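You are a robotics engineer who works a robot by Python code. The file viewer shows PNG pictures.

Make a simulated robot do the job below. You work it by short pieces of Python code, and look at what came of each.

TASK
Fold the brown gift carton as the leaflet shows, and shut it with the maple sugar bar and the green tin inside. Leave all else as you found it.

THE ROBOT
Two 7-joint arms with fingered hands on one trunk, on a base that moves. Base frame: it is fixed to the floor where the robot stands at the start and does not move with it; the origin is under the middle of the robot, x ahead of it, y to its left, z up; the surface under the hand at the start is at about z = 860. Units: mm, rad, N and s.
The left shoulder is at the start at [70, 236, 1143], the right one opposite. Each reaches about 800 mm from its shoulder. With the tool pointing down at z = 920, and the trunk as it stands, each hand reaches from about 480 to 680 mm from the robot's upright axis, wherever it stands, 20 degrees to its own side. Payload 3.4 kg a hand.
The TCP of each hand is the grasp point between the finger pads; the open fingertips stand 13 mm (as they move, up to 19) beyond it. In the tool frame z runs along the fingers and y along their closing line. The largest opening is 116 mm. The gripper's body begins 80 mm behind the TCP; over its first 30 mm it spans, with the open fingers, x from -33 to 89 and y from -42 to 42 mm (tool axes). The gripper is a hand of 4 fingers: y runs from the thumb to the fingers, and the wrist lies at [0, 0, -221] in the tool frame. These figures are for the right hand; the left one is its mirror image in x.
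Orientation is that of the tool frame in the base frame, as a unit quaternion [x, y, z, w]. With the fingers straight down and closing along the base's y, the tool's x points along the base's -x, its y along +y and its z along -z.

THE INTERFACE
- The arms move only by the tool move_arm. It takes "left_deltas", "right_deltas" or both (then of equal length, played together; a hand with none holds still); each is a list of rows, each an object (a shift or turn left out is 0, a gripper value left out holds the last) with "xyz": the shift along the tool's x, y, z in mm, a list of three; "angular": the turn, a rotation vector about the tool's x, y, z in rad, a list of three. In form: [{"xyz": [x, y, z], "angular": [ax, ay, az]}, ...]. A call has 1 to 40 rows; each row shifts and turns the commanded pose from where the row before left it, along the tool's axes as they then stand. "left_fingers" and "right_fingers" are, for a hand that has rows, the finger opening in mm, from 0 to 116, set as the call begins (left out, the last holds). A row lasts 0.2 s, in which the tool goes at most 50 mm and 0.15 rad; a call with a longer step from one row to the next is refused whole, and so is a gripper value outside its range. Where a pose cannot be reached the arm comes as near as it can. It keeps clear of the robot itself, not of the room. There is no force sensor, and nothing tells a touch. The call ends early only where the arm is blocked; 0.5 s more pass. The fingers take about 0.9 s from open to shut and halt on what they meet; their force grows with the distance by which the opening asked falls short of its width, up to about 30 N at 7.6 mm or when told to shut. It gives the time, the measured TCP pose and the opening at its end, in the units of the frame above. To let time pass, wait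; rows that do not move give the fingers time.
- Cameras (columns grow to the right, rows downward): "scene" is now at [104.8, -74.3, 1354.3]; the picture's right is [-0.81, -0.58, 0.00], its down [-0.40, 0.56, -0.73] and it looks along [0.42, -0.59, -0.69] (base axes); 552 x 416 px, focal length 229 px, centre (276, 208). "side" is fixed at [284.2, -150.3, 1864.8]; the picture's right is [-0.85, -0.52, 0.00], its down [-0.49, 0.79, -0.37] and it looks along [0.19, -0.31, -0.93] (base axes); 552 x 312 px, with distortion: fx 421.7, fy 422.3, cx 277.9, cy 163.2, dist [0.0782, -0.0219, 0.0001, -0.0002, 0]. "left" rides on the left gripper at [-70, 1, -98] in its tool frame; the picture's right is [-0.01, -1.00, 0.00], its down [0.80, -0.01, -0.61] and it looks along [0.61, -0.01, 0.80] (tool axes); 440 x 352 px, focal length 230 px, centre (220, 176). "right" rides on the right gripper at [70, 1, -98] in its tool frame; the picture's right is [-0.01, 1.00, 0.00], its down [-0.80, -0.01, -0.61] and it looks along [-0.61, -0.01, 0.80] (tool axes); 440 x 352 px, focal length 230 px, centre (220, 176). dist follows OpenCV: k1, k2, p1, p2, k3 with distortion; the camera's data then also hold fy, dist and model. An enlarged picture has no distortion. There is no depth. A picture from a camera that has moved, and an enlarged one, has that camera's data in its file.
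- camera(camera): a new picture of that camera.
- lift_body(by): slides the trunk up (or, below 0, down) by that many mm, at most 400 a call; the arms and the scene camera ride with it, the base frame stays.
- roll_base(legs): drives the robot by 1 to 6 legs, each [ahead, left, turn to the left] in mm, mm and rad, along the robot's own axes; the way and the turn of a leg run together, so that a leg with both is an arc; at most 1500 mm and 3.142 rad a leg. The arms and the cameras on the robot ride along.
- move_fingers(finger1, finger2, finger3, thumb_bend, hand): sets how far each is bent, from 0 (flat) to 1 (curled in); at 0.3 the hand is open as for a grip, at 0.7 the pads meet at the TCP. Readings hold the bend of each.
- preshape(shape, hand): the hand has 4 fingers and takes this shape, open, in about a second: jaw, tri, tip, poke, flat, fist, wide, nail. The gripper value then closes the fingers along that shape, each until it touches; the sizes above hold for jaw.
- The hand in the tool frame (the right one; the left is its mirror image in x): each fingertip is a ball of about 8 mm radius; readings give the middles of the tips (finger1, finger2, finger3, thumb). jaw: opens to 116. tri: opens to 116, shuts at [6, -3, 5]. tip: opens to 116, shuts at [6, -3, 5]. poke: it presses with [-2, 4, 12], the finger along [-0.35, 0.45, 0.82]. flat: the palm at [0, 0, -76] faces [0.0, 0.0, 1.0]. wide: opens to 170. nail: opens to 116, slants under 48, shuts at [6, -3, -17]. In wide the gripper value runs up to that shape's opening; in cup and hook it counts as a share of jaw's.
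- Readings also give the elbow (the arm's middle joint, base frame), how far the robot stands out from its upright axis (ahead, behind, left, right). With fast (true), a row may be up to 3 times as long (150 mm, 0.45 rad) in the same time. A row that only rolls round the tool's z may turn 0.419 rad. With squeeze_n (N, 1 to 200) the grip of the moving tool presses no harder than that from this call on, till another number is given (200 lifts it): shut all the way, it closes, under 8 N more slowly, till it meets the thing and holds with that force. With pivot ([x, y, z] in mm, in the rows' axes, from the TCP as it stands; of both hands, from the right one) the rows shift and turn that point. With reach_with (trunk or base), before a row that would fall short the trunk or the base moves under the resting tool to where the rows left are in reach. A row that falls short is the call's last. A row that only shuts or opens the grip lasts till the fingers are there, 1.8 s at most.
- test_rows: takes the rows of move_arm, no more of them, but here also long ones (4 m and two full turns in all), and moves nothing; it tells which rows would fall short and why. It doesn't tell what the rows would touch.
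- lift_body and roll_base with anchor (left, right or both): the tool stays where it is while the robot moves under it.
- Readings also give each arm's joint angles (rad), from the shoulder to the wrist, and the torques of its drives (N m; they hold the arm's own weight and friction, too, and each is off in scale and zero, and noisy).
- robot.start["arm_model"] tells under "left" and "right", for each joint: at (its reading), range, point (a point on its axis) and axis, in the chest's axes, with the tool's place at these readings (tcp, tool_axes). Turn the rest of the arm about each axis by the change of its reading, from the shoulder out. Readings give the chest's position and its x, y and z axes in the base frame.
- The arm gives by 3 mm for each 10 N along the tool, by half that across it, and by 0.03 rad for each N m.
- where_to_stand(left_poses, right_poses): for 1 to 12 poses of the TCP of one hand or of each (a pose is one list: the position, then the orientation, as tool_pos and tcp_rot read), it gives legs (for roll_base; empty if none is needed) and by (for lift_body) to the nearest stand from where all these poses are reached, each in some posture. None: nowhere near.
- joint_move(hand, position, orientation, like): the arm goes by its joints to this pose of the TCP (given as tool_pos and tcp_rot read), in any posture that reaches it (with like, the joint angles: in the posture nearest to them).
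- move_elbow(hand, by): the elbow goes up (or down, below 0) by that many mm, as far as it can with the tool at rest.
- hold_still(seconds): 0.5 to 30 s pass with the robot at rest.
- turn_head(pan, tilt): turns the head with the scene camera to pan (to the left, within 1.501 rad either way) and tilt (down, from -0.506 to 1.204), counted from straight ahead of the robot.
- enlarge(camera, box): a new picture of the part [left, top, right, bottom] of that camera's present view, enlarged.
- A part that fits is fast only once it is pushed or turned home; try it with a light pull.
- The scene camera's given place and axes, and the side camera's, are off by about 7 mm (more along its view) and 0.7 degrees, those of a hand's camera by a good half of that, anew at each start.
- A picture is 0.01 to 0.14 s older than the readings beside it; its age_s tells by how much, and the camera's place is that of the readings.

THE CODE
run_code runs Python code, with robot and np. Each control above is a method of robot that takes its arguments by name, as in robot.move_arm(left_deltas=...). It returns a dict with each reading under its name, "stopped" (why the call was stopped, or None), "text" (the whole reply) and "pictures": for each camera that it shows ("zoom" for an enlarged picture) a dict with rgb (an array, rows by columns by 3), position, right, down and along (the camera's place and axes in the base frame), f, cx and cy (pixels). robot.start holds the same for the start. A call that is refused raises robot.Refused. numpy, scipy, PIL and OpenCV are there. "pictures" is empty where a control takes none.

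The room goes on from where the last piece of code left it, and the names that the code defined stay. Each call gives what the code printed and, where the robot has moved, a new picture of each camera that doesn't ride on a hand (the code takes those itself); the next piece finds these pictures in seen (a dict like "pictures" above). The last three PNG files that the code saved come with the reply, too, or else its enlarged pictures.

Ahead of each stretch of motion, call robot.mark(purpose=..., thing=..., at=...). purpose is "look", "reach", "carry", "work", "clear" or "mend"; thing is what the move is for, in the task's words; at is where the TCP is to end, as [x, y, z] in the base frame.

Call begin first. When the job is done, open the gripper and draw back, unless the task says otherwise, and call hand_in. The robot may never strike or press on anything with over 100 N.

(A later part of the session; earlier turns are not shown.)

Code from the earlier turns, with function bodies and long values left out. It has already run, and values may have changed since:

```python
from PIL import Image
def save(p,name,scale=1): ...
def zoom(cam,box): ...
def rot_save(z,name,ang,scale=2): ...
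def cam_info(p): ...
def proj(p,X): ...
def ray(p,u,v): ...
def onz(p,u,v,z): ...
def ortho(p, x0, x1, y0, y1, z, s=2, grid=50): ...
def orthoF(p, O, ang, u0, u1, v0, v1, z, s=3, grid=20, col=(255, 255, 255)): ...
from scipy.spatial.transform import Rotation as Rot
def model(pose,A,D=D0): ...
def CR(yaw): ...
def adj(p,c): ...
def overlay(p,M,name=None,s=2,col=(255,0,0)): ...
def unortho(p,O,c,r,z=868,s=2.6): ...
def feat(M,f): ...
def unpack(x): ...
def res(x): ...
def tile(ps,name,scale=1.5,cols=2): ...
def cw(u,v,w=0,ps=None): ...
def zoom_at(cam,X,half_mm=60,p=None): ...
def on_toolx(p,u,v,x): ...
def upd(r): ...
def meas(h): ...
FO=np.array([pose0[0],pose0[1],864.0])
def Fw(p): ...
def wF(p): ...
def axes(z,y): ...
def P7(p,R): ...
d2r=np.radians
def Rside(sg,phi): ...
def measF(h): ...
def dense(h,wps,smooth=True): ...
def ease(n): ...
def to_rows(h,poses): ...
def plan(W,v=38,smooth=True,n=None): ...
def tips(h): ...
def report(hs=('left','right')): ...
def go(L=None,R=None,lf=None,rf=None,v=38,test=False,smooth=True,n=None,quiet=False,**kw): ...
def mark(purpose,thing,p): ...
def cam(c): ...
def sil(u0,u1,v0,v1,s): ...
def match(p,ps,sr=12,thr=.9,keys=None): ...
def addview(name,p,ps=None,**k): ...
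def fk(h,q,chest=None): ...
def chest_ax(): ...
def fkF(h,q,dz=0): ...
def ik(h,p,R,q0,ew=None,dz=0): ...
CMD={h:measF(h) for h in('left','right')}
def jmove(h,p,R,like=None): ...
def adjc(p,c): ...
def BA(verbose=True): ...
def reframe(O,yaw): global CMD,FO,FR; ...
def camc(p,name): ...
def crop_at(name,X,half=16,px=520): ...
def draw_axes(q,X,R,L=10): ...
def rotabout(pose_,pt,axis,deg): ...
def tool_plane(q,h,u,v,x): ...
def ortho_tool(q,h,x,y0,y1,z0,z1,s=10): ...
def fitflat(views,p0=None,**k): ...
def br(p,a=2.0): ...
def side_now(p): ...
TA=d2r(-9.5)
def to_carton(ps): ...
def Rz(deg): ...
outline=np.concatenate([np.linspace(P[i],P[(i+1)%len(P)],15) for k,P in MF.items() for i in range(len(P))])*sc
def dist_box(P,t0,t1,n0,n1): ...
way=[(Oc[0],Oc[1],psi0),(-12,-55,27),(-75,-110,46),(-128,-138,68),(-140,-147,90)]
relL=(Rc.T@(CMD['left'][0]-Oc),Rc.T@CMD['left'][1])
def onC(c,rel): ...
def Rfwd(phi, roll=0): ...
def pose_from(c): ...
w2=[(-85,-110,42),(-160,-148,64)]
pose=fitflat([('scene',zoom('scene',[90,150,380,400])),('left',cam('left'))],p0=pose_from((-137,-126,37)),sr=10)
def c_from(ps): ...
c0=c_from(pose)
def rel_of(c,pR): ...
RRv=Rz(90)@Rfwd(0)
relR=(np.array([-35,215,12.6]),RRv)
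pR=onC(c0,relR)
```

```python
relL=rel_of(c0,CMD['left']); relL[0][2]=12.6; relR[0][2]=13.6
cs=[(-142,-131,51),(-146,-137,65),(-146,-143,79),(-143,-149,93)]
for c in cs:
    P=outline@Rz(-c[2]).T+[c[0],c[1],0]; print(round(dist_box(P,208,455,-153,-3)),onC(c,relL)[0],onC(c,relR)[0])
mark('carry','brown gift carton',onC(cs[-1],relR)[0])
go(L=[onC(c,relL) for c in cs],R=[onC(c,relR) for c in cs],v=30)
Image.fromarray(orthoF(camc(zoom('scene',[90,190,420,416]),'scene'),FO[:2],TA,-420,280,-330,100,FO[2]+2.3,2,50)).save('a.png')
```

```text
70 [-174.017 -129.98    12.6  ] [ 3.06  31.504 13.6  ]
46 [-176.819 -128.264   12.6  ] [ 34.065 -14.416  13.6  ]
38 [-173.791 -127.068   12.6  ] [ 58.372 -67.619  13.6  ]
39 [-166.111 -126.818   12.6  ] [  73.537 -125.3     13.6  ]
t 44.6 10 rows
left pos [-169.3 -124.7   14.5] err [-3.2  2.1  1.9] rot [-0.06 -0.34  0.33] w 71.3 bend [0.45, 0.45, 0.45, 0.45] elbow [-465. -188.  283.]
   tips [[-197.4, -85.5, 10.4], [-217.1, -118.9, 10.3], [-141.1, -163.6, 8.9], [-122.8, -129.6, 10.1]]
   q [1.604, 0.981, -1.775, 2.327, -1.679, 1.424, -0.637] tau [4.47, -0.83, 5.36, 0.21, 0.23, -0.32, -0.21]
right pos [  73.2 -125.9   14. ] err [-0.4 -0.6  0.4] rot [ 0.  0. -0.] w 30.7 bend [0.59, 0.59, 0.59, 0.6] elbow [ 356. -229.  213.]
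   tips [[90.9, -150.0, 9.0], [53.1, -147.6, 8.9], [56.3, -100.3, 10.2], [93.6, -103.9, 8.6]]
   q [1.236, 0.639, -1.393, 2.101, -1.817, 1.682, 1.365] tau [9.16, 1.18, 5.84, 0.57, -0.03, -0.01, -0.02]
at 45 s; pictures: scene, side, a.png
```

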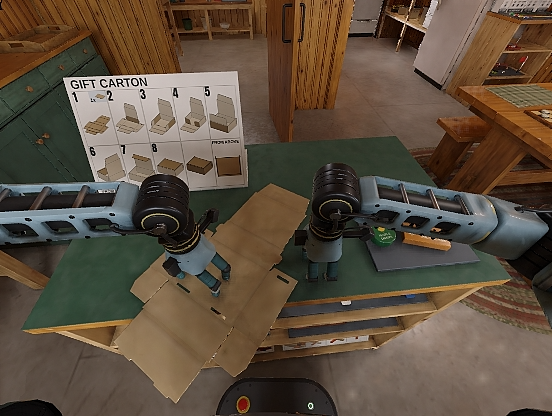

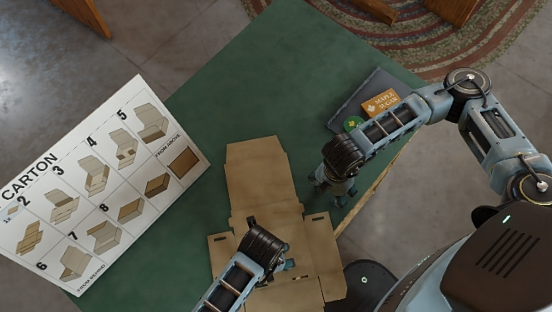

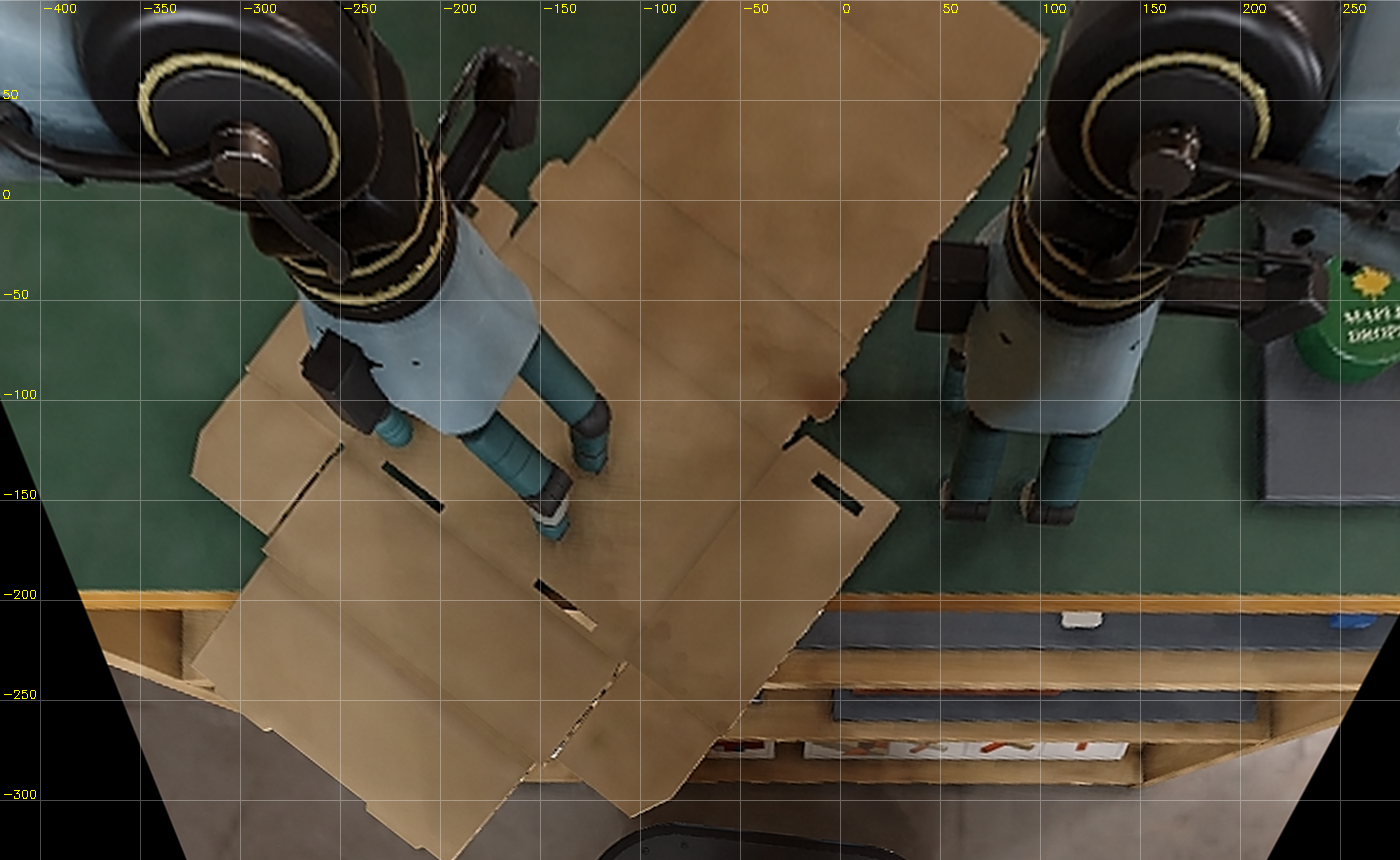

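```python
pose=fitflat([('scene',zoom('scene',[90,150,380,400])),('left',cam('left'))],p0=pose,sr=8); c0=c_from(pose)
RLu=axes([0,0,-1],[1,0,0])
relL=(np.array([-22,-9,12.0]),RLu); pL=onC(c0,relL)
p0_,R0_=CMD['left']
turn=np.degrees(Rot.from_matrix(pL[1]@R0_.T).as_rotvec()[2])%360; print(turn,pL[0])
Lw=[(p0_+[0,0,18],R0_)]+[(p0_+(pL[0]-p0_)*s+[0,0,22],Rz(turn*s)@R0_) for s in(.33,.66,1)]
Rw=[(CMD['right'][0]+[0,0,30],CMD['right'][1]),([110,-125,100],Rfwd(10))]
go(L=Lw,R=Rw,test=True)
```

```text
n 13 med 0.3 at [-138.1 -125.7    2.3] yaw -37.83
172.99112742796004 [-161.036 -119.342   12.   ]
24 rows: every row is in reach
left fingertips at the last pose, as now bent (base frame): [[343.0, -281.0, 890.0], [369.0, -308.0, 890.0], [433.0, -249.0, 889.0], [407.0, -222.0, 889.0]]
right fingertips at the last pose, as now bent (base frame): [[313.0, -547.0, 952.0], [319.0, -509.0, 953.0], [364.0, -517.0, 961.0], [357.0, -554.0, 960.0]]
at 45 s; pictures: scene, side, 205_zoom.png
```

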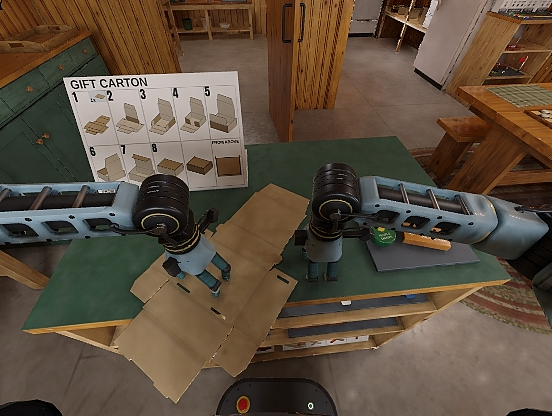

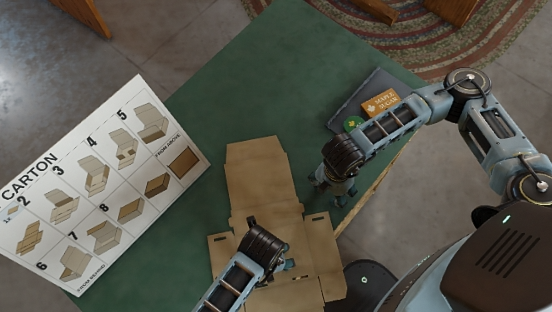

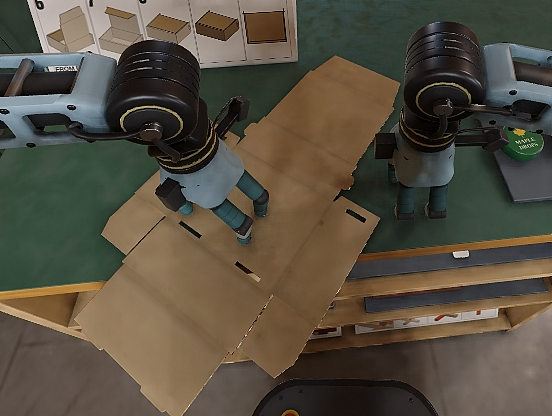

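```python
mark('mend','brown gift carton',pL[0])
go(L=Lw,R=Rw,lf=103,v=38)
go(L=[pL],v=9)
```

```text
t 50.7 24 rows
left pos [-162.4 -118.1   34.1] err [-1.4  1.2  0.1] rot [ 0.08 -0.14  0.04] w 103.7 bend [0.35, 0.34, 0.35, 0.34] elbow [-460. -182.  282.]
   tips [[-127.8, -169.0, 29.5], [-103.1, -140.1, 29.6], [-197.1, -67.4, 28.5], [-221.6, -96.9, 29.6]]
   q [1.592, 0.958, -1.689, 2.304, -1.632, 1.484, 2.372] tau [6.72, -0.7, 8.64, -0.7, 0.19, 0.06, 0.03]
right pos [ 110.7 -124.2  100.7] err [0.7 0.8 0.7] rot [-0.07  0.02 -0.11] w 30.7 bend [0.59, 0.59, 0.59, 0.6] elbow [ 394. -251.  250.]
   tips [[129.7, -146.3, 91.8], [91.8, -145.8, 91.8], [92.6, -99.3, 101.2], [130.0, -100.7, 99.4]]
   q [1.365, 0.801, -1.237, 2.306, -1.731, 1.765, 1.335] tau [8.48, 0.65, 5.1, -0.3, -0.21, -0.01, -0.09]
t 51.8 4 rows
left pos [-161.6 -118.8   14.7] err [-0.6  0.5  2.7] rot [ 0.17 -0.28  0.04] w 103.7 bend [0.35, 0.34, 0.35, 0.34] elbow [-461. -184.  274.]
   tips [[-127.0, -169.7, 10.1], [-102.3, -140.7, 10.3], [-196.2, -68.0, 9.1], [-221.3, -97.6, 9.3]]
   q [1.55, 0.949, -1.719, 2.292, -1.695, 1.45, 2.377] tau [5.35, -0.15, 6.14, -0.25, 0.17, -0.04, -0.07]
at 52 s; pictures: scene, side
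```

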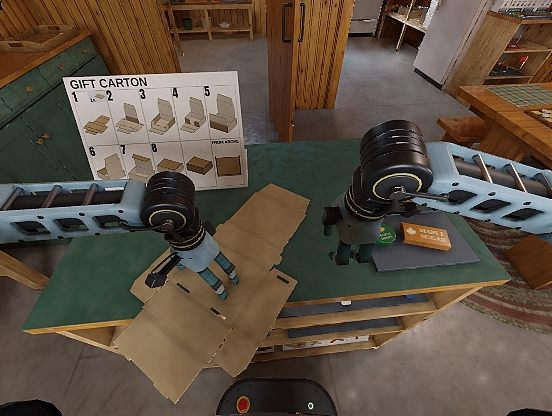

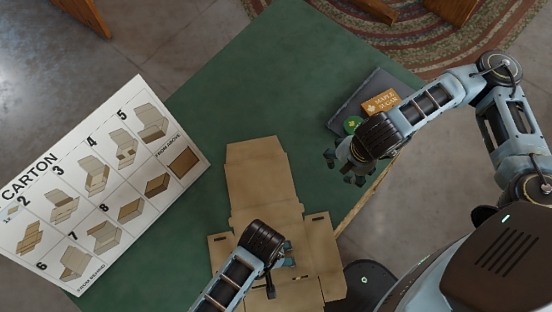

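```python
relL[0][2]=11.5
cs=[(-140,-131,51),(-142,-137,65),(-143,-143,78),(-143,-148,91)]
mark('carry','brown gift carton',onC(cs[-1],relL)[0])
go(L=[onC(c,relL) for c in cs],v=22)
Image.fromarray(orthoF(camc(zoom('scene',[90,190,420,416]),'scene'),FO[:2],TA,-420,280,-330,100,FO[2]+2.3,2,50)).save('a.png')
```

```text
t 54.4 11 rows
left pos [-153.7 -123.9   13.9] err [-2.   2.   2.4] rot [ 0.1  -0.24  0.52] w 103.4 bend [0.34, 0.34, 0.34, 0.35] elbow [-453. -176.  282.]
   tips [[-173.4, -183.7, 7.8], [-135.1, -184.3, 9.3], [-133.9, -64.3, 9.2], [-170.9, -63.7, 9.6]]
   q [1.59, 0.915, -1.758, 2.3, -1.681, 1.429, 1.496] tau [6.2, -0.26, 6.44, -0.39, 0.28, 0.05, -0.2]
at 54 s; pictures: scene, side, a.png
```

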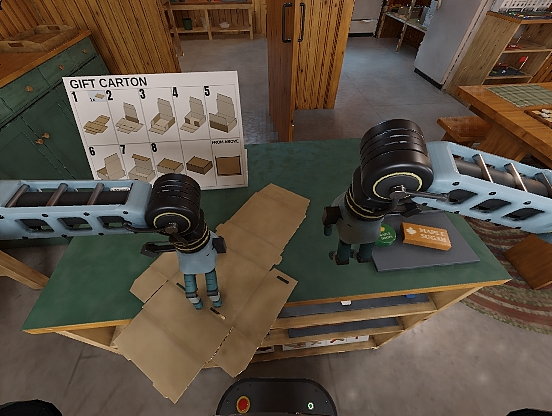

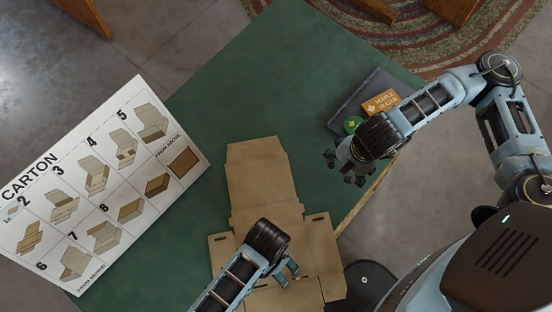

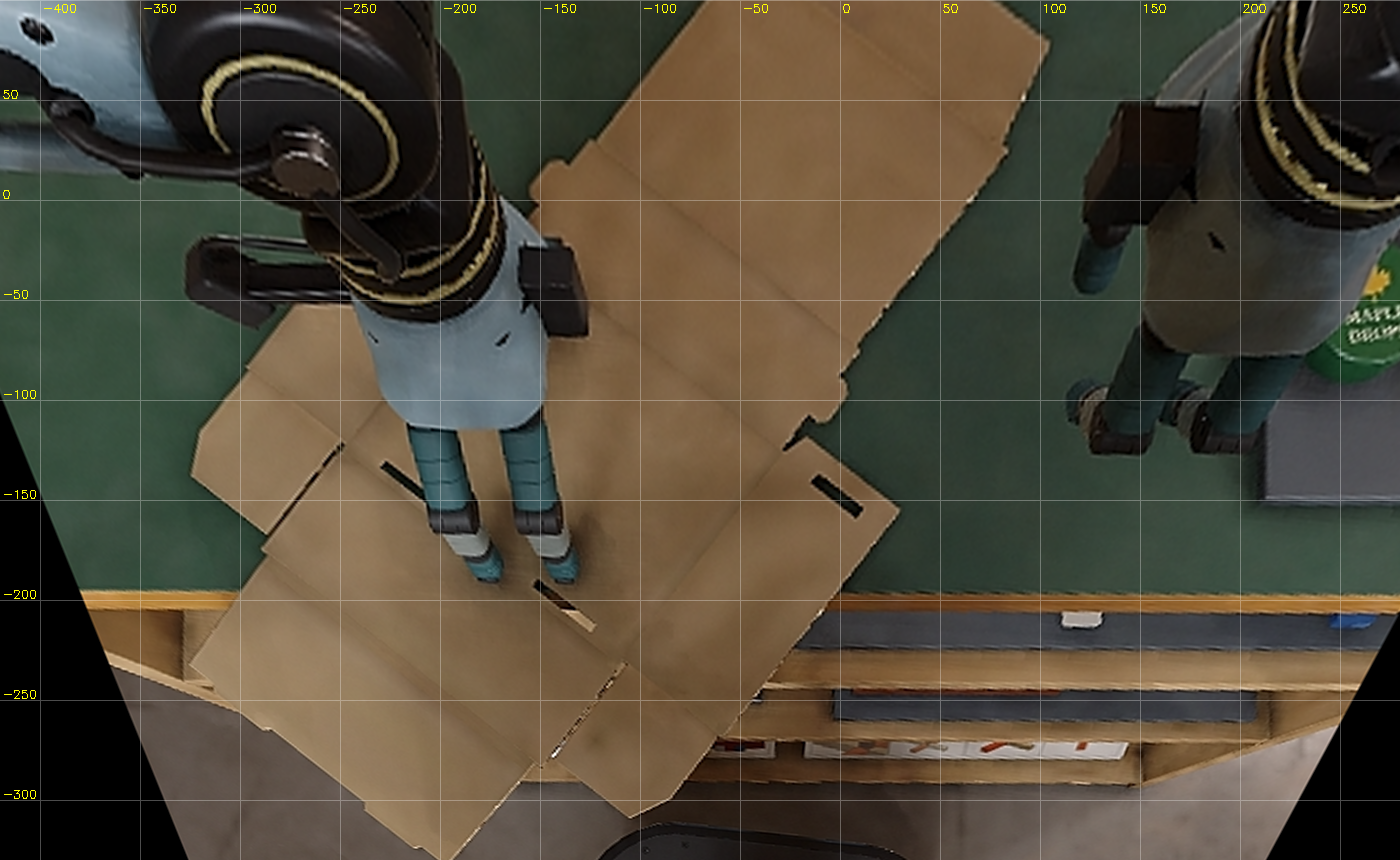

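```python
pose=fitflat([('scene',zoom('scene',[90,150,380,400])),('left',cam('left'))],p0=pose,sr=8); c0=c_from(pose)
def Rpush(psi,tilt=25):
    u=np.array([np.cos(d2r(psi)),-np.sin(d2r(psi)),0]); v=np.array([np.sin(d2r(psi)),np.cos(d2r(psi)),0])
    return axes(-u*np.sin(d2r(tilt))+[0,0,-np.cos(d2r(tilt))],-v)
def push_pose(c,psi_h,gap,w):
    R=Rpush(psi_h); tp=np.array([[19,23.5,5],[19,-23.5,5]])@R.T
    u=Rz(-c[2])@[1,0,0]; lead=(tp@u).max()
    mid=np.array([c[0],c[1],0])+Rz(-c[2])@[-82.6-gap,168,0]
    p=mid-u*lead; p[2]=w-tp[:,2].min(); return p,R
p1=push_pose(c0,42,14,8.8); print(p1[0])
Rw=[(p1[0]+[40,-30,70],p1[1]),(p1[0]+[0,0,12],p1[1])]
go(R=Rw+[p1],test=True)
```

```text
n 17 med 0.41 at [-137.7 -125.9    2.3] yaw -37.99
[-123.662   76.266   21.361]
13 rows: every row is in reach
right fingertips at the last pose, as now bent (base frame): [[548.0, -325.0, 870.0], [574.0, -304.0, 887.0], [604.0, -341.0, 887.0], [576.0, -361.0, 870.0]]
at 54 s; pictures: scene, side, 215_zoom.png
```

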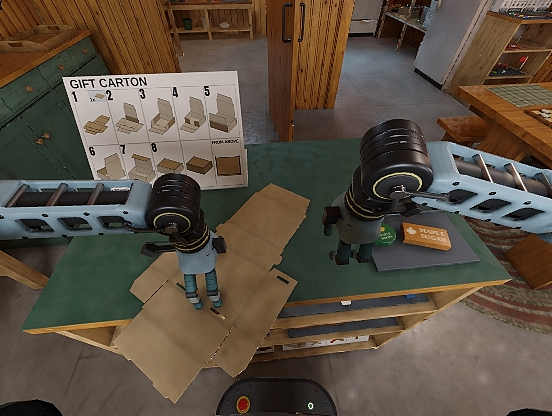

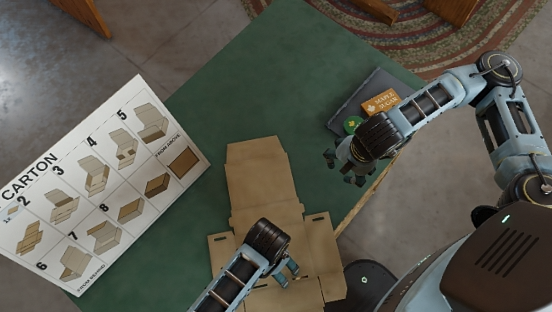

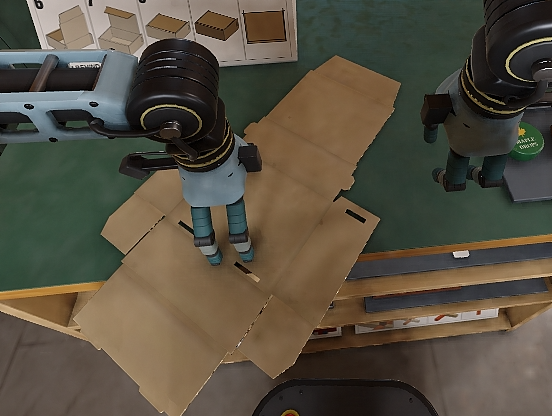

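```python
mark('mend','brown gift carton',p1[0])
go(R=Rw+[p1],v=36)
cs=[(-138,-127,40),(-140,-131,50),(-142,-135,60),(-144,-139,70)]
Rw=[push_pose(c,c[2]+(0 if c[2]>45 else 2),5,9.0) for c in cs]
mark('carry','brown gift carton',Rw[-1][0])
go(R=Rw,L=[(CMD['left'][0]+[-6,0,0.7],CMD['left'][1])],v=18)
Image.fromarray(orthoF(camc(zoom('scene',[90,190,420,416]),'scene'),FO[:2],TA,-420,280,-330,100,FO[2]+2.3,2,50)).save('a.png')
```

```text
t 57.7 14 rows
right pos [-124.5   76.4   22.4] err [-0.9  0.1  1.1] rot [-0.07  0.04  0.02] w 30.7 bend [0.59, 0.59, 0.59, 0.6] elbow [ 190. -176.  207.]
   tips [[-128.8, 49.0, 9.9], [-154.1, 72.3, 25.8], [-122.5, 105.9, 27.0], [-97.9, 83.3, 9.4]]
   q [1.257, -0.035, -1.314, 1.138, -2.042, 1.239, 1.74] tau [12.04, -0.91, 5.08, 1.94, -0.13, -0.4, -0.02]
t 60.3 10 rows
left pos [-157.3 -125.9   14.3] err [ 0.3 -0.1  2.1] rot [ 0.02 -0.32 -0.05] w 102.2 bend [0.35, 0.34, 0.34, 0.35] elbow [-456. -182.  281.]
   tips [[-177.1, -184.6, 9.3], [-140.0, -186.0, 10.3], [-137.3, -66.7, 10.3], [-175.0, -67.0, 9.1]]
   q [1.59, 0.937, -1.759, 2.314, -1.684, 1.431, 1.478] tau [6.22, -0.58, 7.27, -1.48, 0.2, 0.08, 0.04]
right pos [-21.1  15.8  21.6] err [0.2 0.8 0.1] rot [0.31 0.04 0.31] w 29.9 bend [0.59, 0.59, 0.59, 0.6] elbow [ 288. -198.  185.]
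   tips [[-37.6, -6.3, 9.0], [-49.2, 26.0, 25.1], [-5.6, 41.0, 26.4], [5.9, 10.5, 9.1]]
   q [1.164, 0.34, -1.325, 1.77, -2.271, 1.456, 2.445] tau [10.16, -0.39, 5.25, 1.83, 0.02, 0.16, 0.01]
at 60 s; pictures: scene, side, a.png
```

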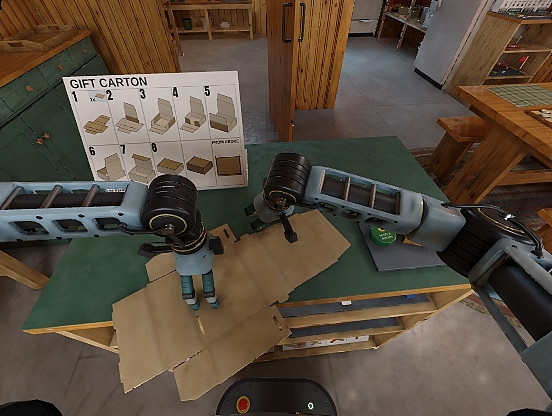

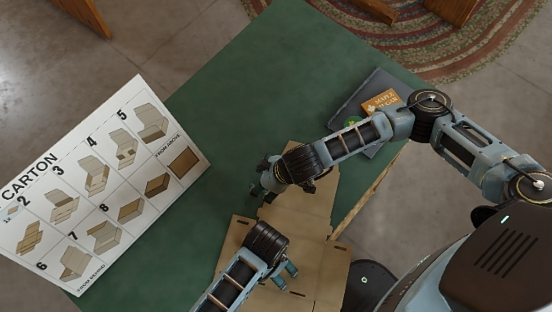

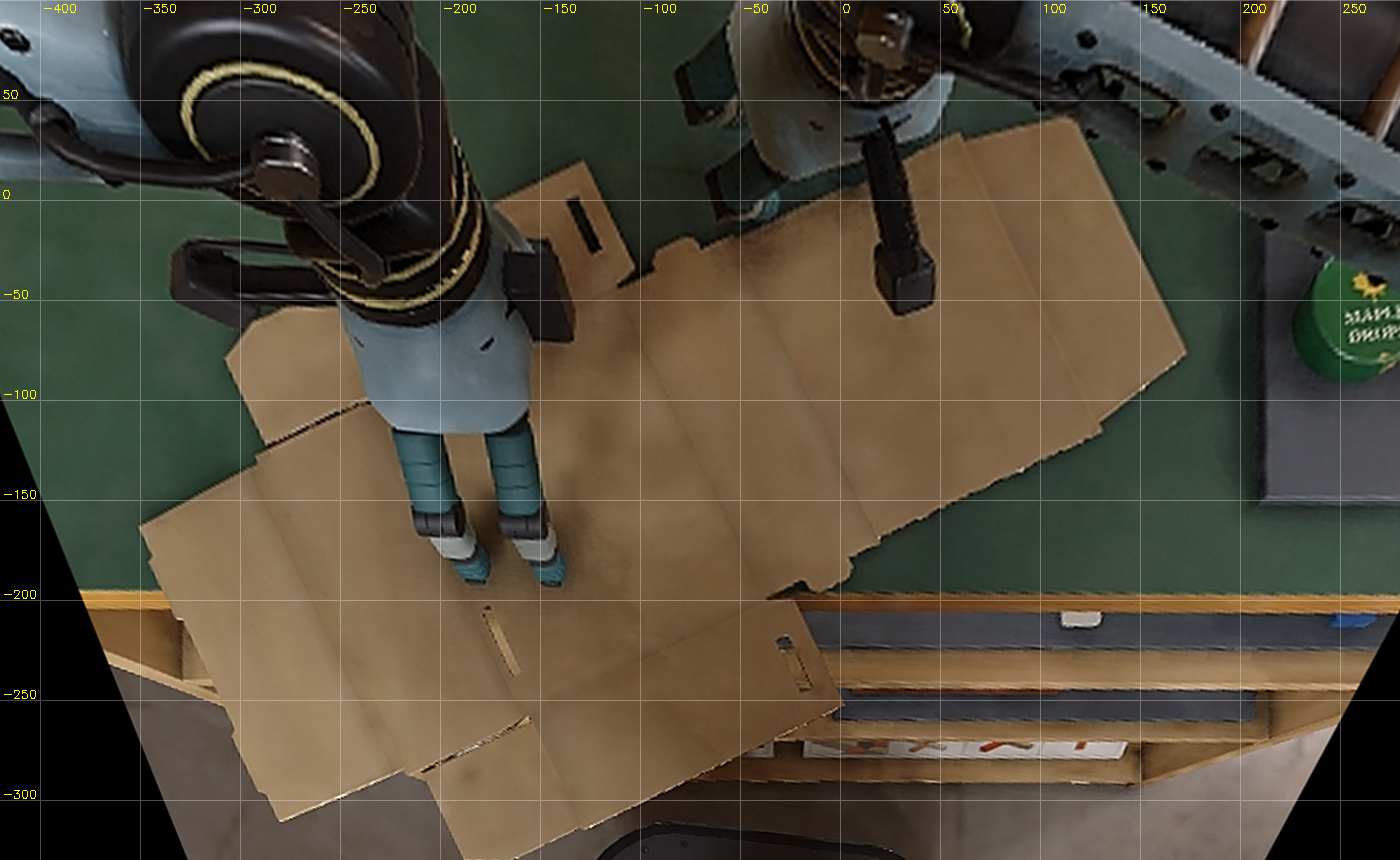

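```python
pose=fitflat([('scene',zoom('scene',[90,190,400,416])),('left',cam('left'))],p0=pose_from((-134,-150,65)),sr=10); c0=c_from(pose)
cs=[(c0[0]+2,c0[1]-6,74),(c0[0]+3,c0[1]-12,84)]
Rw=[push_pose(c,hh,4,9.0) for c,hh in zip(cs,(75,82))]
mark('carry','brown gift carton',Rw[-1][0])
go(R=Rw,L=[(CMD['left'][0]+[0,5,-0.5],CMD['left'][1])],v=18)
Image.fromarray(orthoF(camc(zoom('scene',[90,190,420,416]),'scene'),FO[:2],TA,-420,280,-330,100,FO[2]+2.3,2,50)).save('a.png')
pose=fitflat([('scene',zoom('scene',[90,190,400,416])),('left',cam('left'))],p0=pose_from(cs[-1]),sr=14); c0=c_from(pose)
```

```text
n 15 med 0.37 at [-135.4 -151.5    2.3] yaw -64.34
t 62.2 7 rows
left pos [-158.3 -120.7   14.2] err [-0.7  0.1  2.5] rot [ 0.19 -0.31 -0.05] w 103.2 bend [0.35, 0.35, 0.34, 0.35] elbow [-453. -180.  281.]
   tips [[-178.5, -179.3, 10.2], [-140.3, -179.9, 8.8], [-138.2, -60.8, 9.8], [-175.3, -61.7, 9.4]]
   q [1.588, 0.932, -1.758, 2.293, -1.684, 1.428, 1.463] tau [5.93, 0.18, 6.92, -1.14, 0.07, 0.23, 0.03]
right pos [ 23.2 -43.9  22.5] err [-0.8  0.1  1. ] rot [-0.07  0.18  0.13] w 30.2 bend [0.59, 0.59, 0.59, 0.6] elbow [ 325. -223.  176.]
   tips [[0.9, -62.5, 10.4], [-2.1, -28.0, 25.9], [43.7, -22.5, 27.1], [48.4, -55.2, 10.4]]
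   q [1.105, 0.503, -1.332, 2.072, -2.337, 1.602, 2.756] tau [8.55, 0.76, 4.57, 1.76, 0.22, 0.24, -0.1]
n 13 med 0.3 at [-140.3 -165.8    2.3] yaw -82.51
at 62 s; pictures: scene, side, a.png
```

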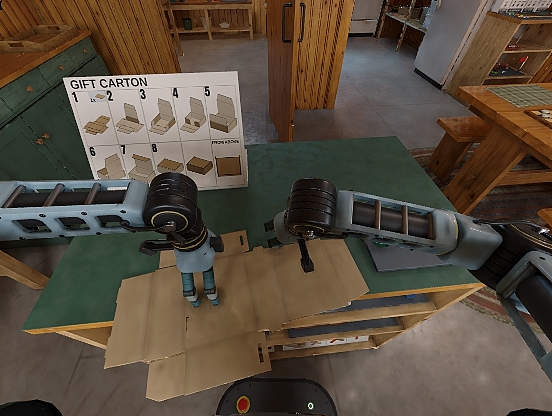

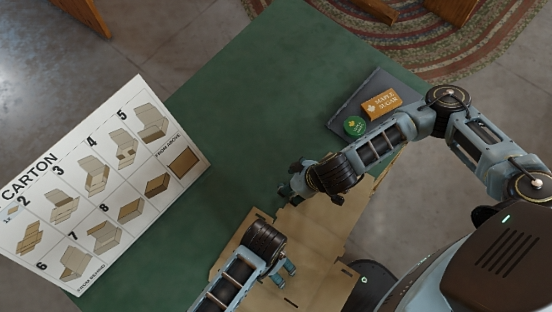

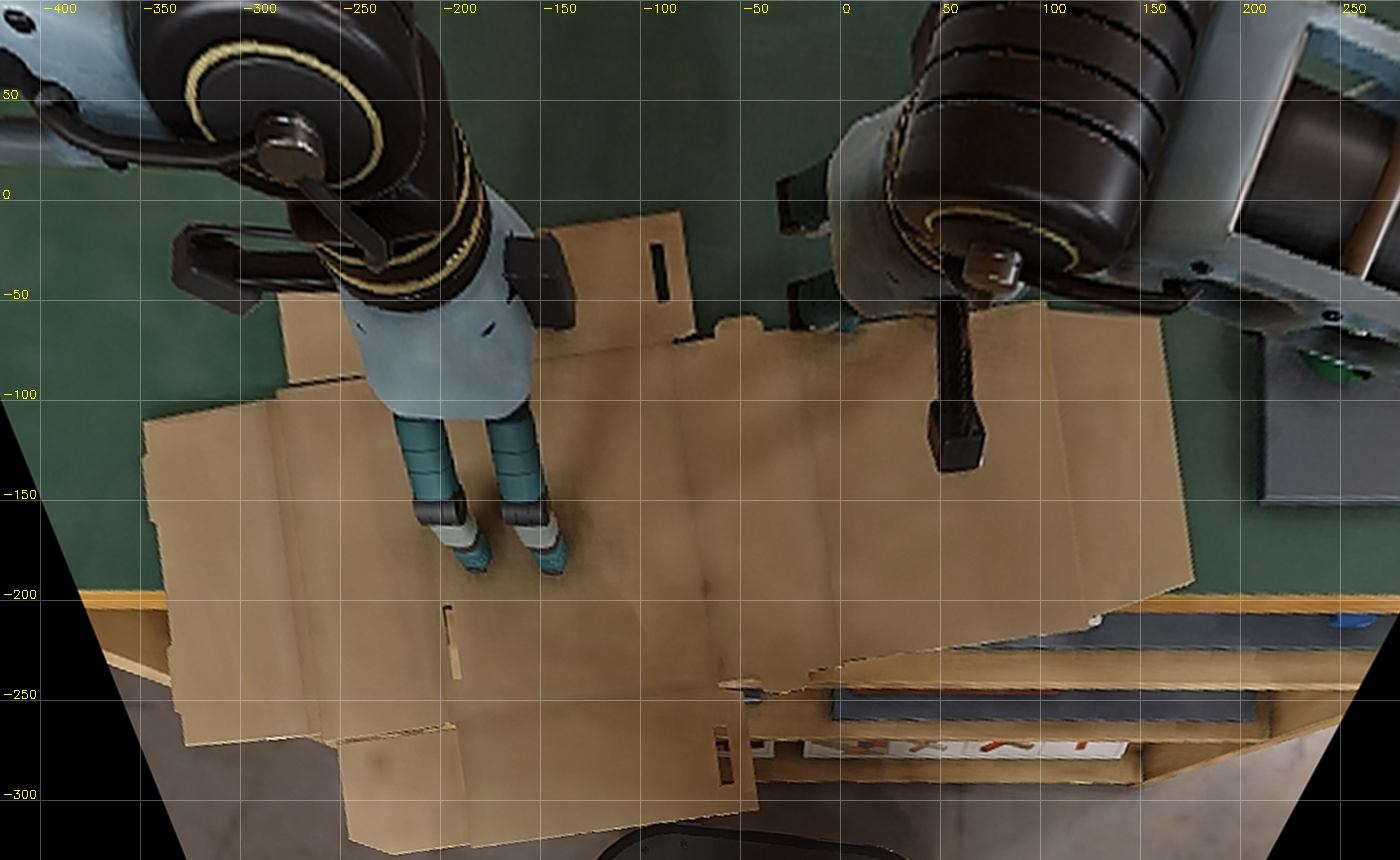

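```python
mark('clear','brown gift carton',[50,-70,85])
go(R=[(CMD['right'][0]+[0,6,25],CMD['right'][1]),([50,-70,85],Rz(7.5)@Rfwd(25))],v=36)
def sync(hs=('left','right')):
    for h in hs: CMD[h]=measF(h)
cl=CMD['left']
robot.mark(purpose='reach',thing='brown gift carton',at=Fw([27,-268,85]).tolist())
r=upd(robot.roll_base(legs=[[-200,0,0]],anchor='left')); print(r['text'])
sync(['right']); report()
```

```text
t 65.8 14 rows
right pos [ 50.4 -69.   85.6] err [0.4 1.  0.6] rot [ 0.12  0.32 -0.09] w 29.6 bend [0.6, 0.59, 0.59, 0.6] elbow [ 362. -222.  255.]
   tips [[71.5, -84.9, 71.2], [33.9, -89.7, 71.4], [29.2, -48.9, 92.5], [65.8, -43.6, 91.2]]
   q [1.429, 0.642, -1.429, 2.243, -2.053, 1.576, 1.319] tau [9.75, -0.13, 5.98, 0.19, -0.35, 0.0, -0.04]
t: 70.8
left_tool_pos: [384.9, -269.5, 873.6]
left_tcp_rot: [-0.64, 0.768, -0.002, -0.002]
left_width: 102.0
left_shape: jaw
left_bend: [0.35, 0.35, 0.36, 0.35]
left_fingertips: [[-18.4, 58.9, 4.8], [19.2, 59.2, 4.9], [18.8, -57.9, 4.8], [-17.4, -60.2, 3.1]]
left_joint angles: [1.555, 0.543, -1.695, 1.368, -1.557, 1.431, 0.923]
left_joint torques: [9.15, 0.01, 6.92, -1.71, -0.1, -0.35, -0.02]
left_elbow: [221.0, -12.7, 1137.2]
right_tool_pos: [208.5, -428.6, 945.8]
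right_tcp_rot: [-0.677, 0.703, -0.154, 0.153]
right_width: 29.6
right_shape: jaw
right_bend: [0.6, 0.59, 0.59, 0.6]
right_fingertips: [[19.0, 22.9, 5.1], [-18.9, 22.8, 5.1], [-18.5, -23.3, 3.5], [18.5, -23.4, 4.7]]
right_joint angles: [1.428, 0.642, -1.429, 2.243, -2.054, 1.576, 1.321]
right_joint torques: [9.57, 0.45, 5.63, 0.12, -0.43, -0.09, -0.1]
right_elbow: [7.0, -709.4, 1113.3]
trunk travel left (down, up): [-651.0, 289.0]
robot x, y, heading: [-178.6, -267.1, -0.28]
stands out: [618.0, 263.0, 422.0, 440.0]
chest position: [-179.4, -264.8, 1143.2]
chest axes: [[0.9616, -0.2746, -0.0018], [0.2746, 0.9616, 0.0001], [0.0017, -0.0005, 1.0]]
head pan, tilt: [0.002, 0.852]
left pos [-156.7 -121.1   13. ] err [ 1.  -0.3  1.3] rot [ 0.02 -0.32  0.11] w 102.0 bend [0.35, 0.35, 0.36, 0.35] elbow [-383. -325.  277.]
   tips [[-175.9, -179.7, 8.1], [-138.3, -180.6, 8.2], [-136.9, -63.5, 8.4], [-173.1, -60.7, 9.9]]
   q [1.555, 0.543, -1.695, 1.368, -1.557, 1.431, 0.923] tau [9.15, 0.01, 6.92, -1.71, -0.1, -0.35, -0.02]
right pos [  29.4 -268.9   85.2] err [0. 0. 0.] rot [0. 0. 0.] w 29.6 bend [0.6, 0.59, 0.59, 0.6] elbow [ 340. -421.  253.]
   tips [[50.5, -284.8, 70.8], [12.9, -289.6, 71.1], [8.2, -248.8, 92.1], [44.8, -243.5, 90.8]]
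   q [1.428, 0.642, -1.429, 2.243, -2.054, 1.576, 1.321] tau [9.57, 0.45, 5.63, 0.12, -0.43, -0.09, -0.1]
at 71 s; pictures: scene, side
```

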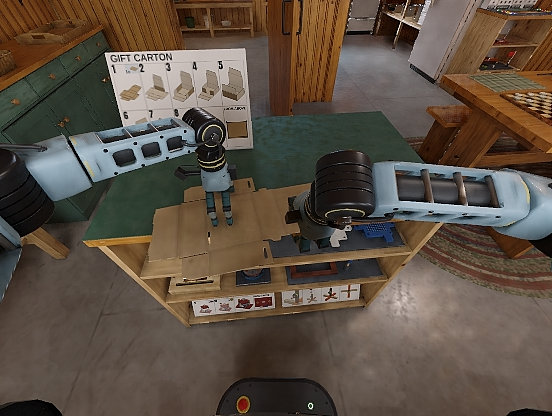

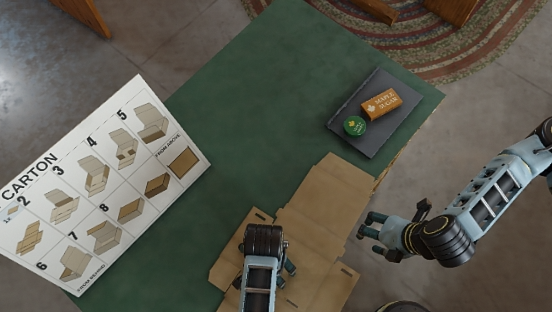

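```python
vs=[('scene',zoom('scene',[130,170,340,300])),('left',cam('left')),('right',cam('right'))]
for v_ in vs:
    try: fitflat([v_],p0=pose,sr=12)
    except Exception as e: print(v_[0],e)
pose=fitflat(vs,p0=pose,sr=12); c0=c_from(pose)
Image.fromarray(orthoF(camc(vs[0][1],'scene'),pose[:2],pose[3],-180,180,-220,330,pose[2],2.4,20)).save('a.png')
tile([vs[1][1],vs[2][1]],'b.png',1.8)
```

```text
n 9 med 0.2 at [-137.1 -164.7    2.3] yaw -82.4
n 3 med 0.14 at [-136.6 -165.5    2.3] yaw -82.42
n 4 med 0.44 at [-138.6 -162.5    2.3] yaw -82.12
n 16 med 0.51 at [-137.  -164.9    2.3] yaw -82.36
at 71 s; pictures: a.png, b.png
```

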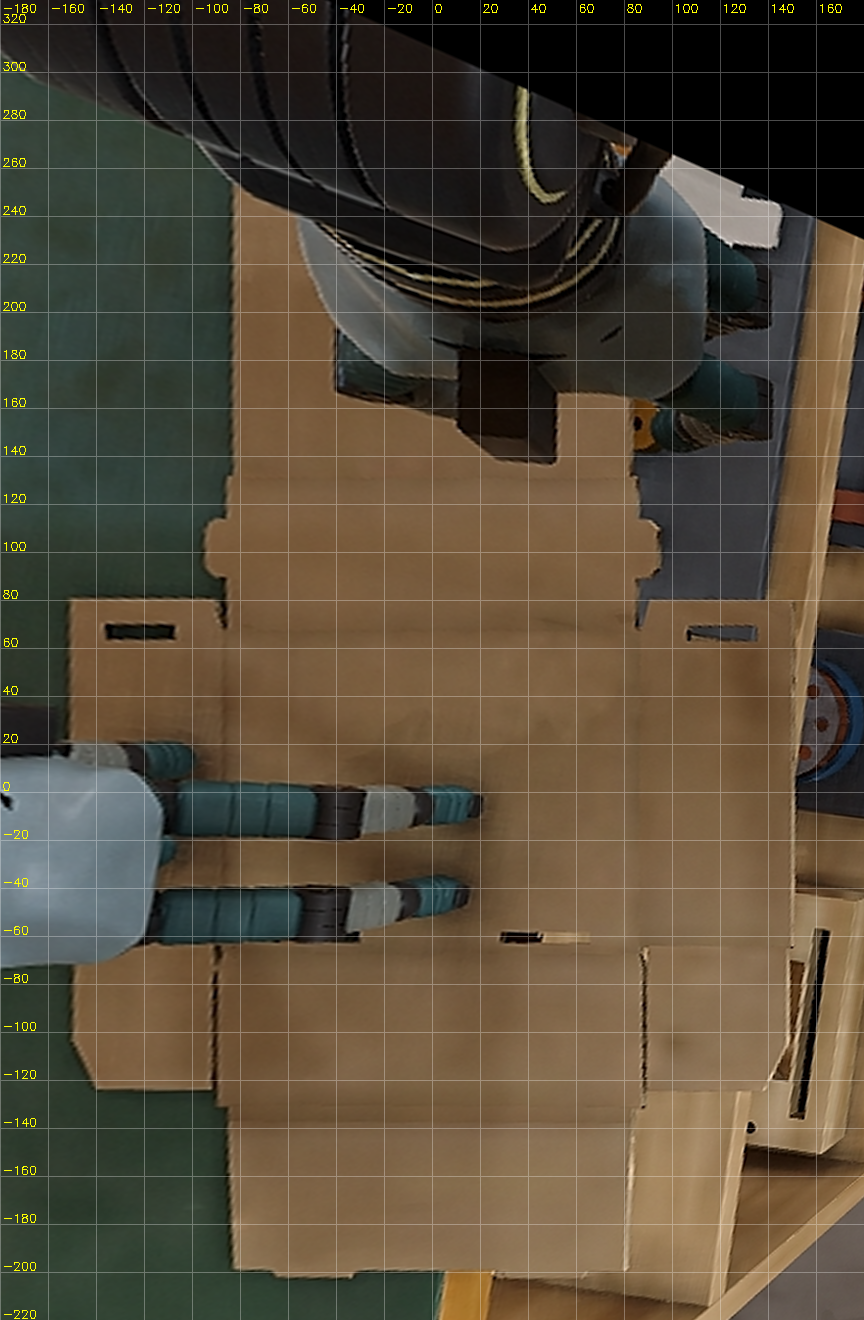

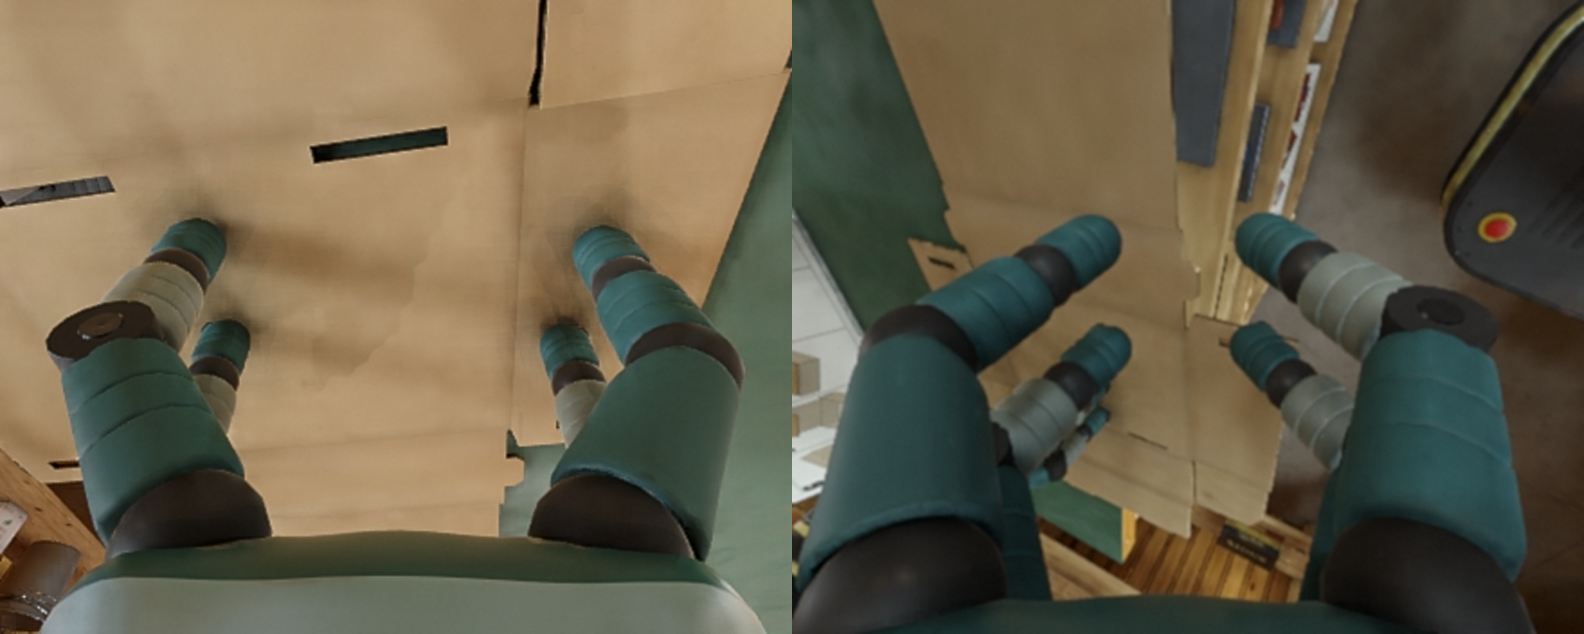

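```python
FO_T=FO.copy(); reframe([pose[0],pose[1],FO[2]-1.0],pose[3]); pose[2]-=1.0
def Lpress(lean): return axes([0,np.sin(d2r(lean)),-np.cos(d2r(lean))],[1,0,0])
def fork(th,phi,r,off,u=61):
    R=axes([-np.sin(d2r(phi)),0,-np.cos(d2r(phi))],[np.cos(d2r(phi)),0,-np.sin(d2r(phi))])@Rz(-th)
    t=d2r(th); return np.array([u,66.8+r*np.cos(t)-off*np.sin(t),1.2+r*np.sin(t)+off*np.cos(t)]),R
print(fork(90,68,46,14)[1].round(2))
f0=fork(0,62,51,7,60)
Lw=[(CMD['left'][0]+[0,0,14],CMD['left'][1]),([-32,-3,36],Lpress(38))]
Rw=[(f0[0]+[72,25,20],fork(0,52,0,0)[1]),(f0[0]+[45,2,0],f0[1])]
print(CMD['left'][0],CMD['right'][0])
go(L=Lw,R=Rw,test=True)
arc=[fork(th,62+6*th/100,51-5*th/100,14,60+2*th/100) for th in(0,20,40,60,80,100,115)]
go(R=Rw+[f0]+arc,test=True)
```

```text
[[-0.37  0.   -0.93]
 [ 0.    1.    0.  ]
 [ 0.93 -0.   -0.37]]
[-46.409 -14.592  12.7  ] [125.159 151.052  86.223]
8 rows: every row is in reach
left fingertips at the last pose, as now bent (base frame): [[312.0, -267.0, 881.0], [311.0, -297.0, 905.0], [428.0, -301.0, 905.0], [431.0, -271.0, 883.0]]
right fingertips at the last pose, as now bent (base frame): [[223.0, -417.0, 846.0], [224.0, -379.0, 846.0], [245.0, -379.0, 887.0], [245.0, -417.0, 886.0]]
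23 rows: every row is in reach
right fingertips at the last pose, as now bent (base frame): [[289.0, -328.0, 920.0], [276.0, -343.0, 888.0], [270.0, -302.0, 870.0], [284.0, -286.0, 902.0]]
at 71 s; pictures: scene, side
```

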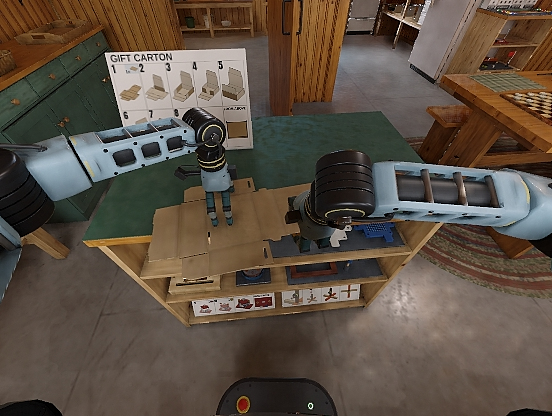

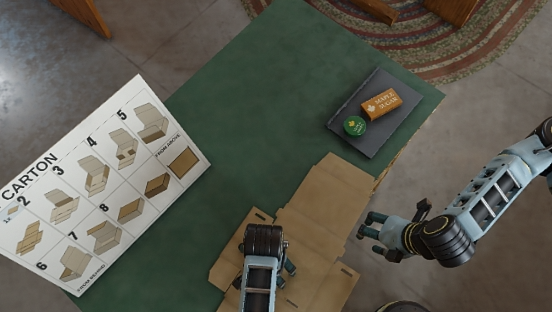

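```python
mark('reach','brown gift carton',f0[0])
go(L=Lw,R=Rw,lf=72,v=30)
go(L=[([-32,-3,22],Lpress(38))],R=[f0],v=14)
tile([cam('right'),zoom_at('scene',Fw([40,80,10]),130)],'a.png',1.6)
```

```text
t 73.6 8 rows
left pos [-31.5  -1.4  36.7] err [0.5 1.6 0.7] rot [0.38 0.1  0.35] w 71.3 bend [0.45, 0.46, 0.46, 0.46] elbow [ 170. -369.  240.]
   tips [[12.3, -12.1, 20.6], [13.2, 17.0, 44.5], [-74.4, 15.9, 44.6], [-76.0, -13.4, 21.6]]
   q [1.321, 0.942, -1.461, 1.644, -1.272, 0.963, 0.789] tau [8.57, 0.78, 10.48, 0.13, 0.33, -0.47, -0.02]
right pos [103.  119.2   8.3] err [-2.  -0.6  0.1] rot [ 0.18 -0.19 -0.05] w 29.6 bend [0.6, 0.59, 0.6, 0.6] elbow [251. 295. 358.]
   tips [[109.3, 138.3, -14.2], [111.0, 100.2, -14.3], [88.9, 100.7, 27.1], [87.8, 137.7, 26.8]]
   q [1.922, 0.016, -2.47, 2.271, -2.852, 1.436, 2.529] tau [8.64, 2.07, 3.29, -0.33, -0.44, 0.64, -0.1]
t 75.4 6 rows
left pos [-33.5   0.1  27.8] err [-1.5  3.1  5.8] rot [ 0.46 -0.03  0.47] w 71.0 bend [0.45, 0.46, 0.46, 0.46] elbow [ 171. -364.  239.]
   tips [[10.0, -11.8, 12.2], [11.1, 18.6, 35.7], [-76.5, 17.3, 35.6], [-76.9, -11.7, 13.2]]
   q [1.297, 0.927, -1.468, 1.62, -1.276, 0.944, 0.77] tau [5.81, 0.16, 4.1, -0.79, -0.23, 0.57, -0.09]
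right pos [ 60.3 117.4   9.4] err [ 0.3 -0.4  1.2] rot [ 0.15 -0.08  0.06] w 29.6 bend [0.6, 0.59, 0.6, 0.6] elbow [251. 298. 358.]
   tips [[66.6, 136.5, -13.1], [68.3, 98.4, -13.2], [46.3, 98.9, 28.3], [45.1, 135.9, 27.9]]
   q [1.918, 0.023, -2.468, 2.124, -2.847, 1.295, 2.48] tau [9.19, 1.2, 3.79, -1.09, -0.43, 0.55, -0.14]
at 75 s; pictures: scene, side, a.png
```

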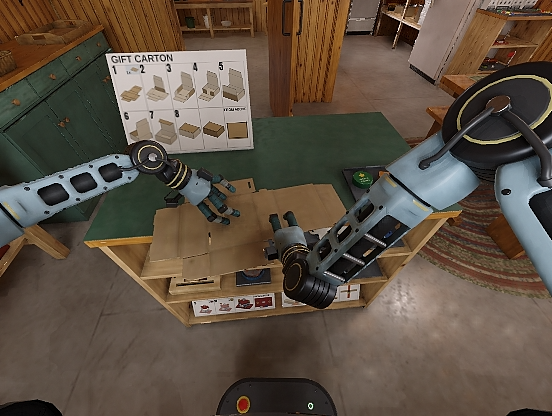

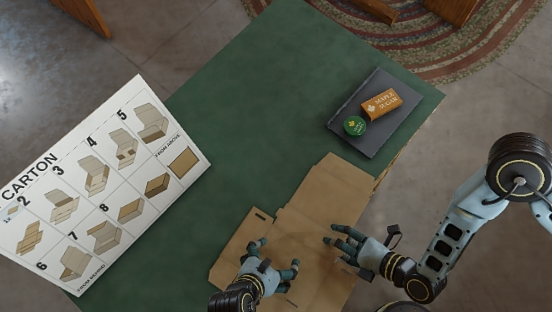

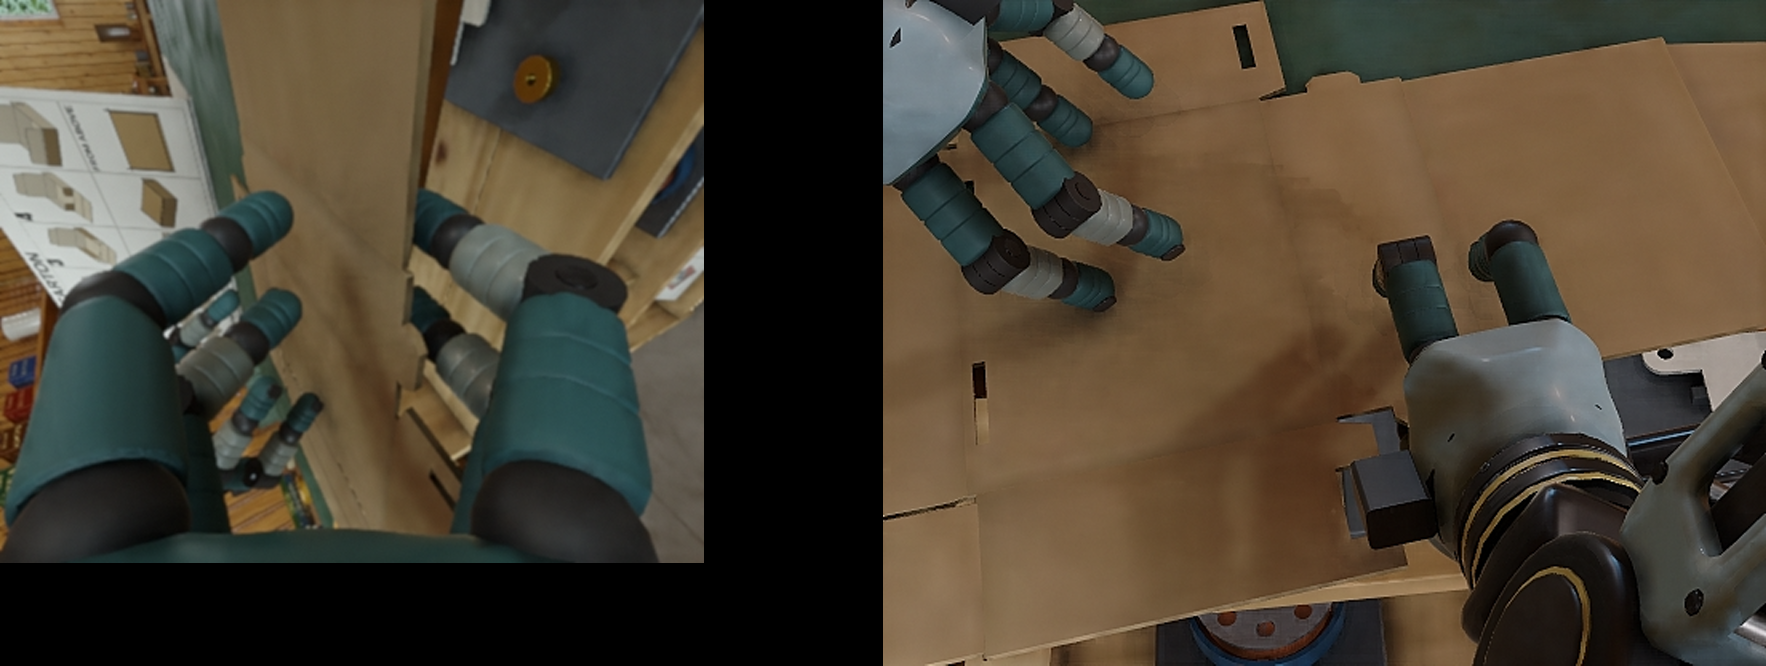

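```python
def fk_(th,off=14): 
    s=min(th,100)/100; return fork(th,62+6*s,51-5*s,off,60+2*s)
arc=[fk_(0,12)]+[fk_(th) for th in(15,35,55,75,95)]
mark('work','brown gift carton',arc[-1][0])
go(R=arc,v=24)
tile([cam('right'),zoom_at('scene',Fw([0,50,90]),190),cam('left'),zoom_at('side',Fw([0,50,90]),190)],'a.png',1.5)
```

```text
t 79.5 17 rows
right pos [62.6 48.7 46.4] err [ 0.7 -0.1  0.4] rot [ 0.18  0.02 -0.09] w 29.8 bend [0.6, 0.6, 0.6, 0.6] elbow [252. 227. 380.]
   tips [[50.0, 69.8, 63.9], [64.7, 73.3, 28.3], [67.1, 27.1, 26.1], [52.0, 23.7, 59.7]]
   q [2.012, -0.223, -2.353, 2.061, -2.651, 1.393, 0.878] tau [8.06, 1.78, 3.64, -1.71, -0.71, 0.26, -0.08]
at 80 s; pictures: scene, side, a.png
```

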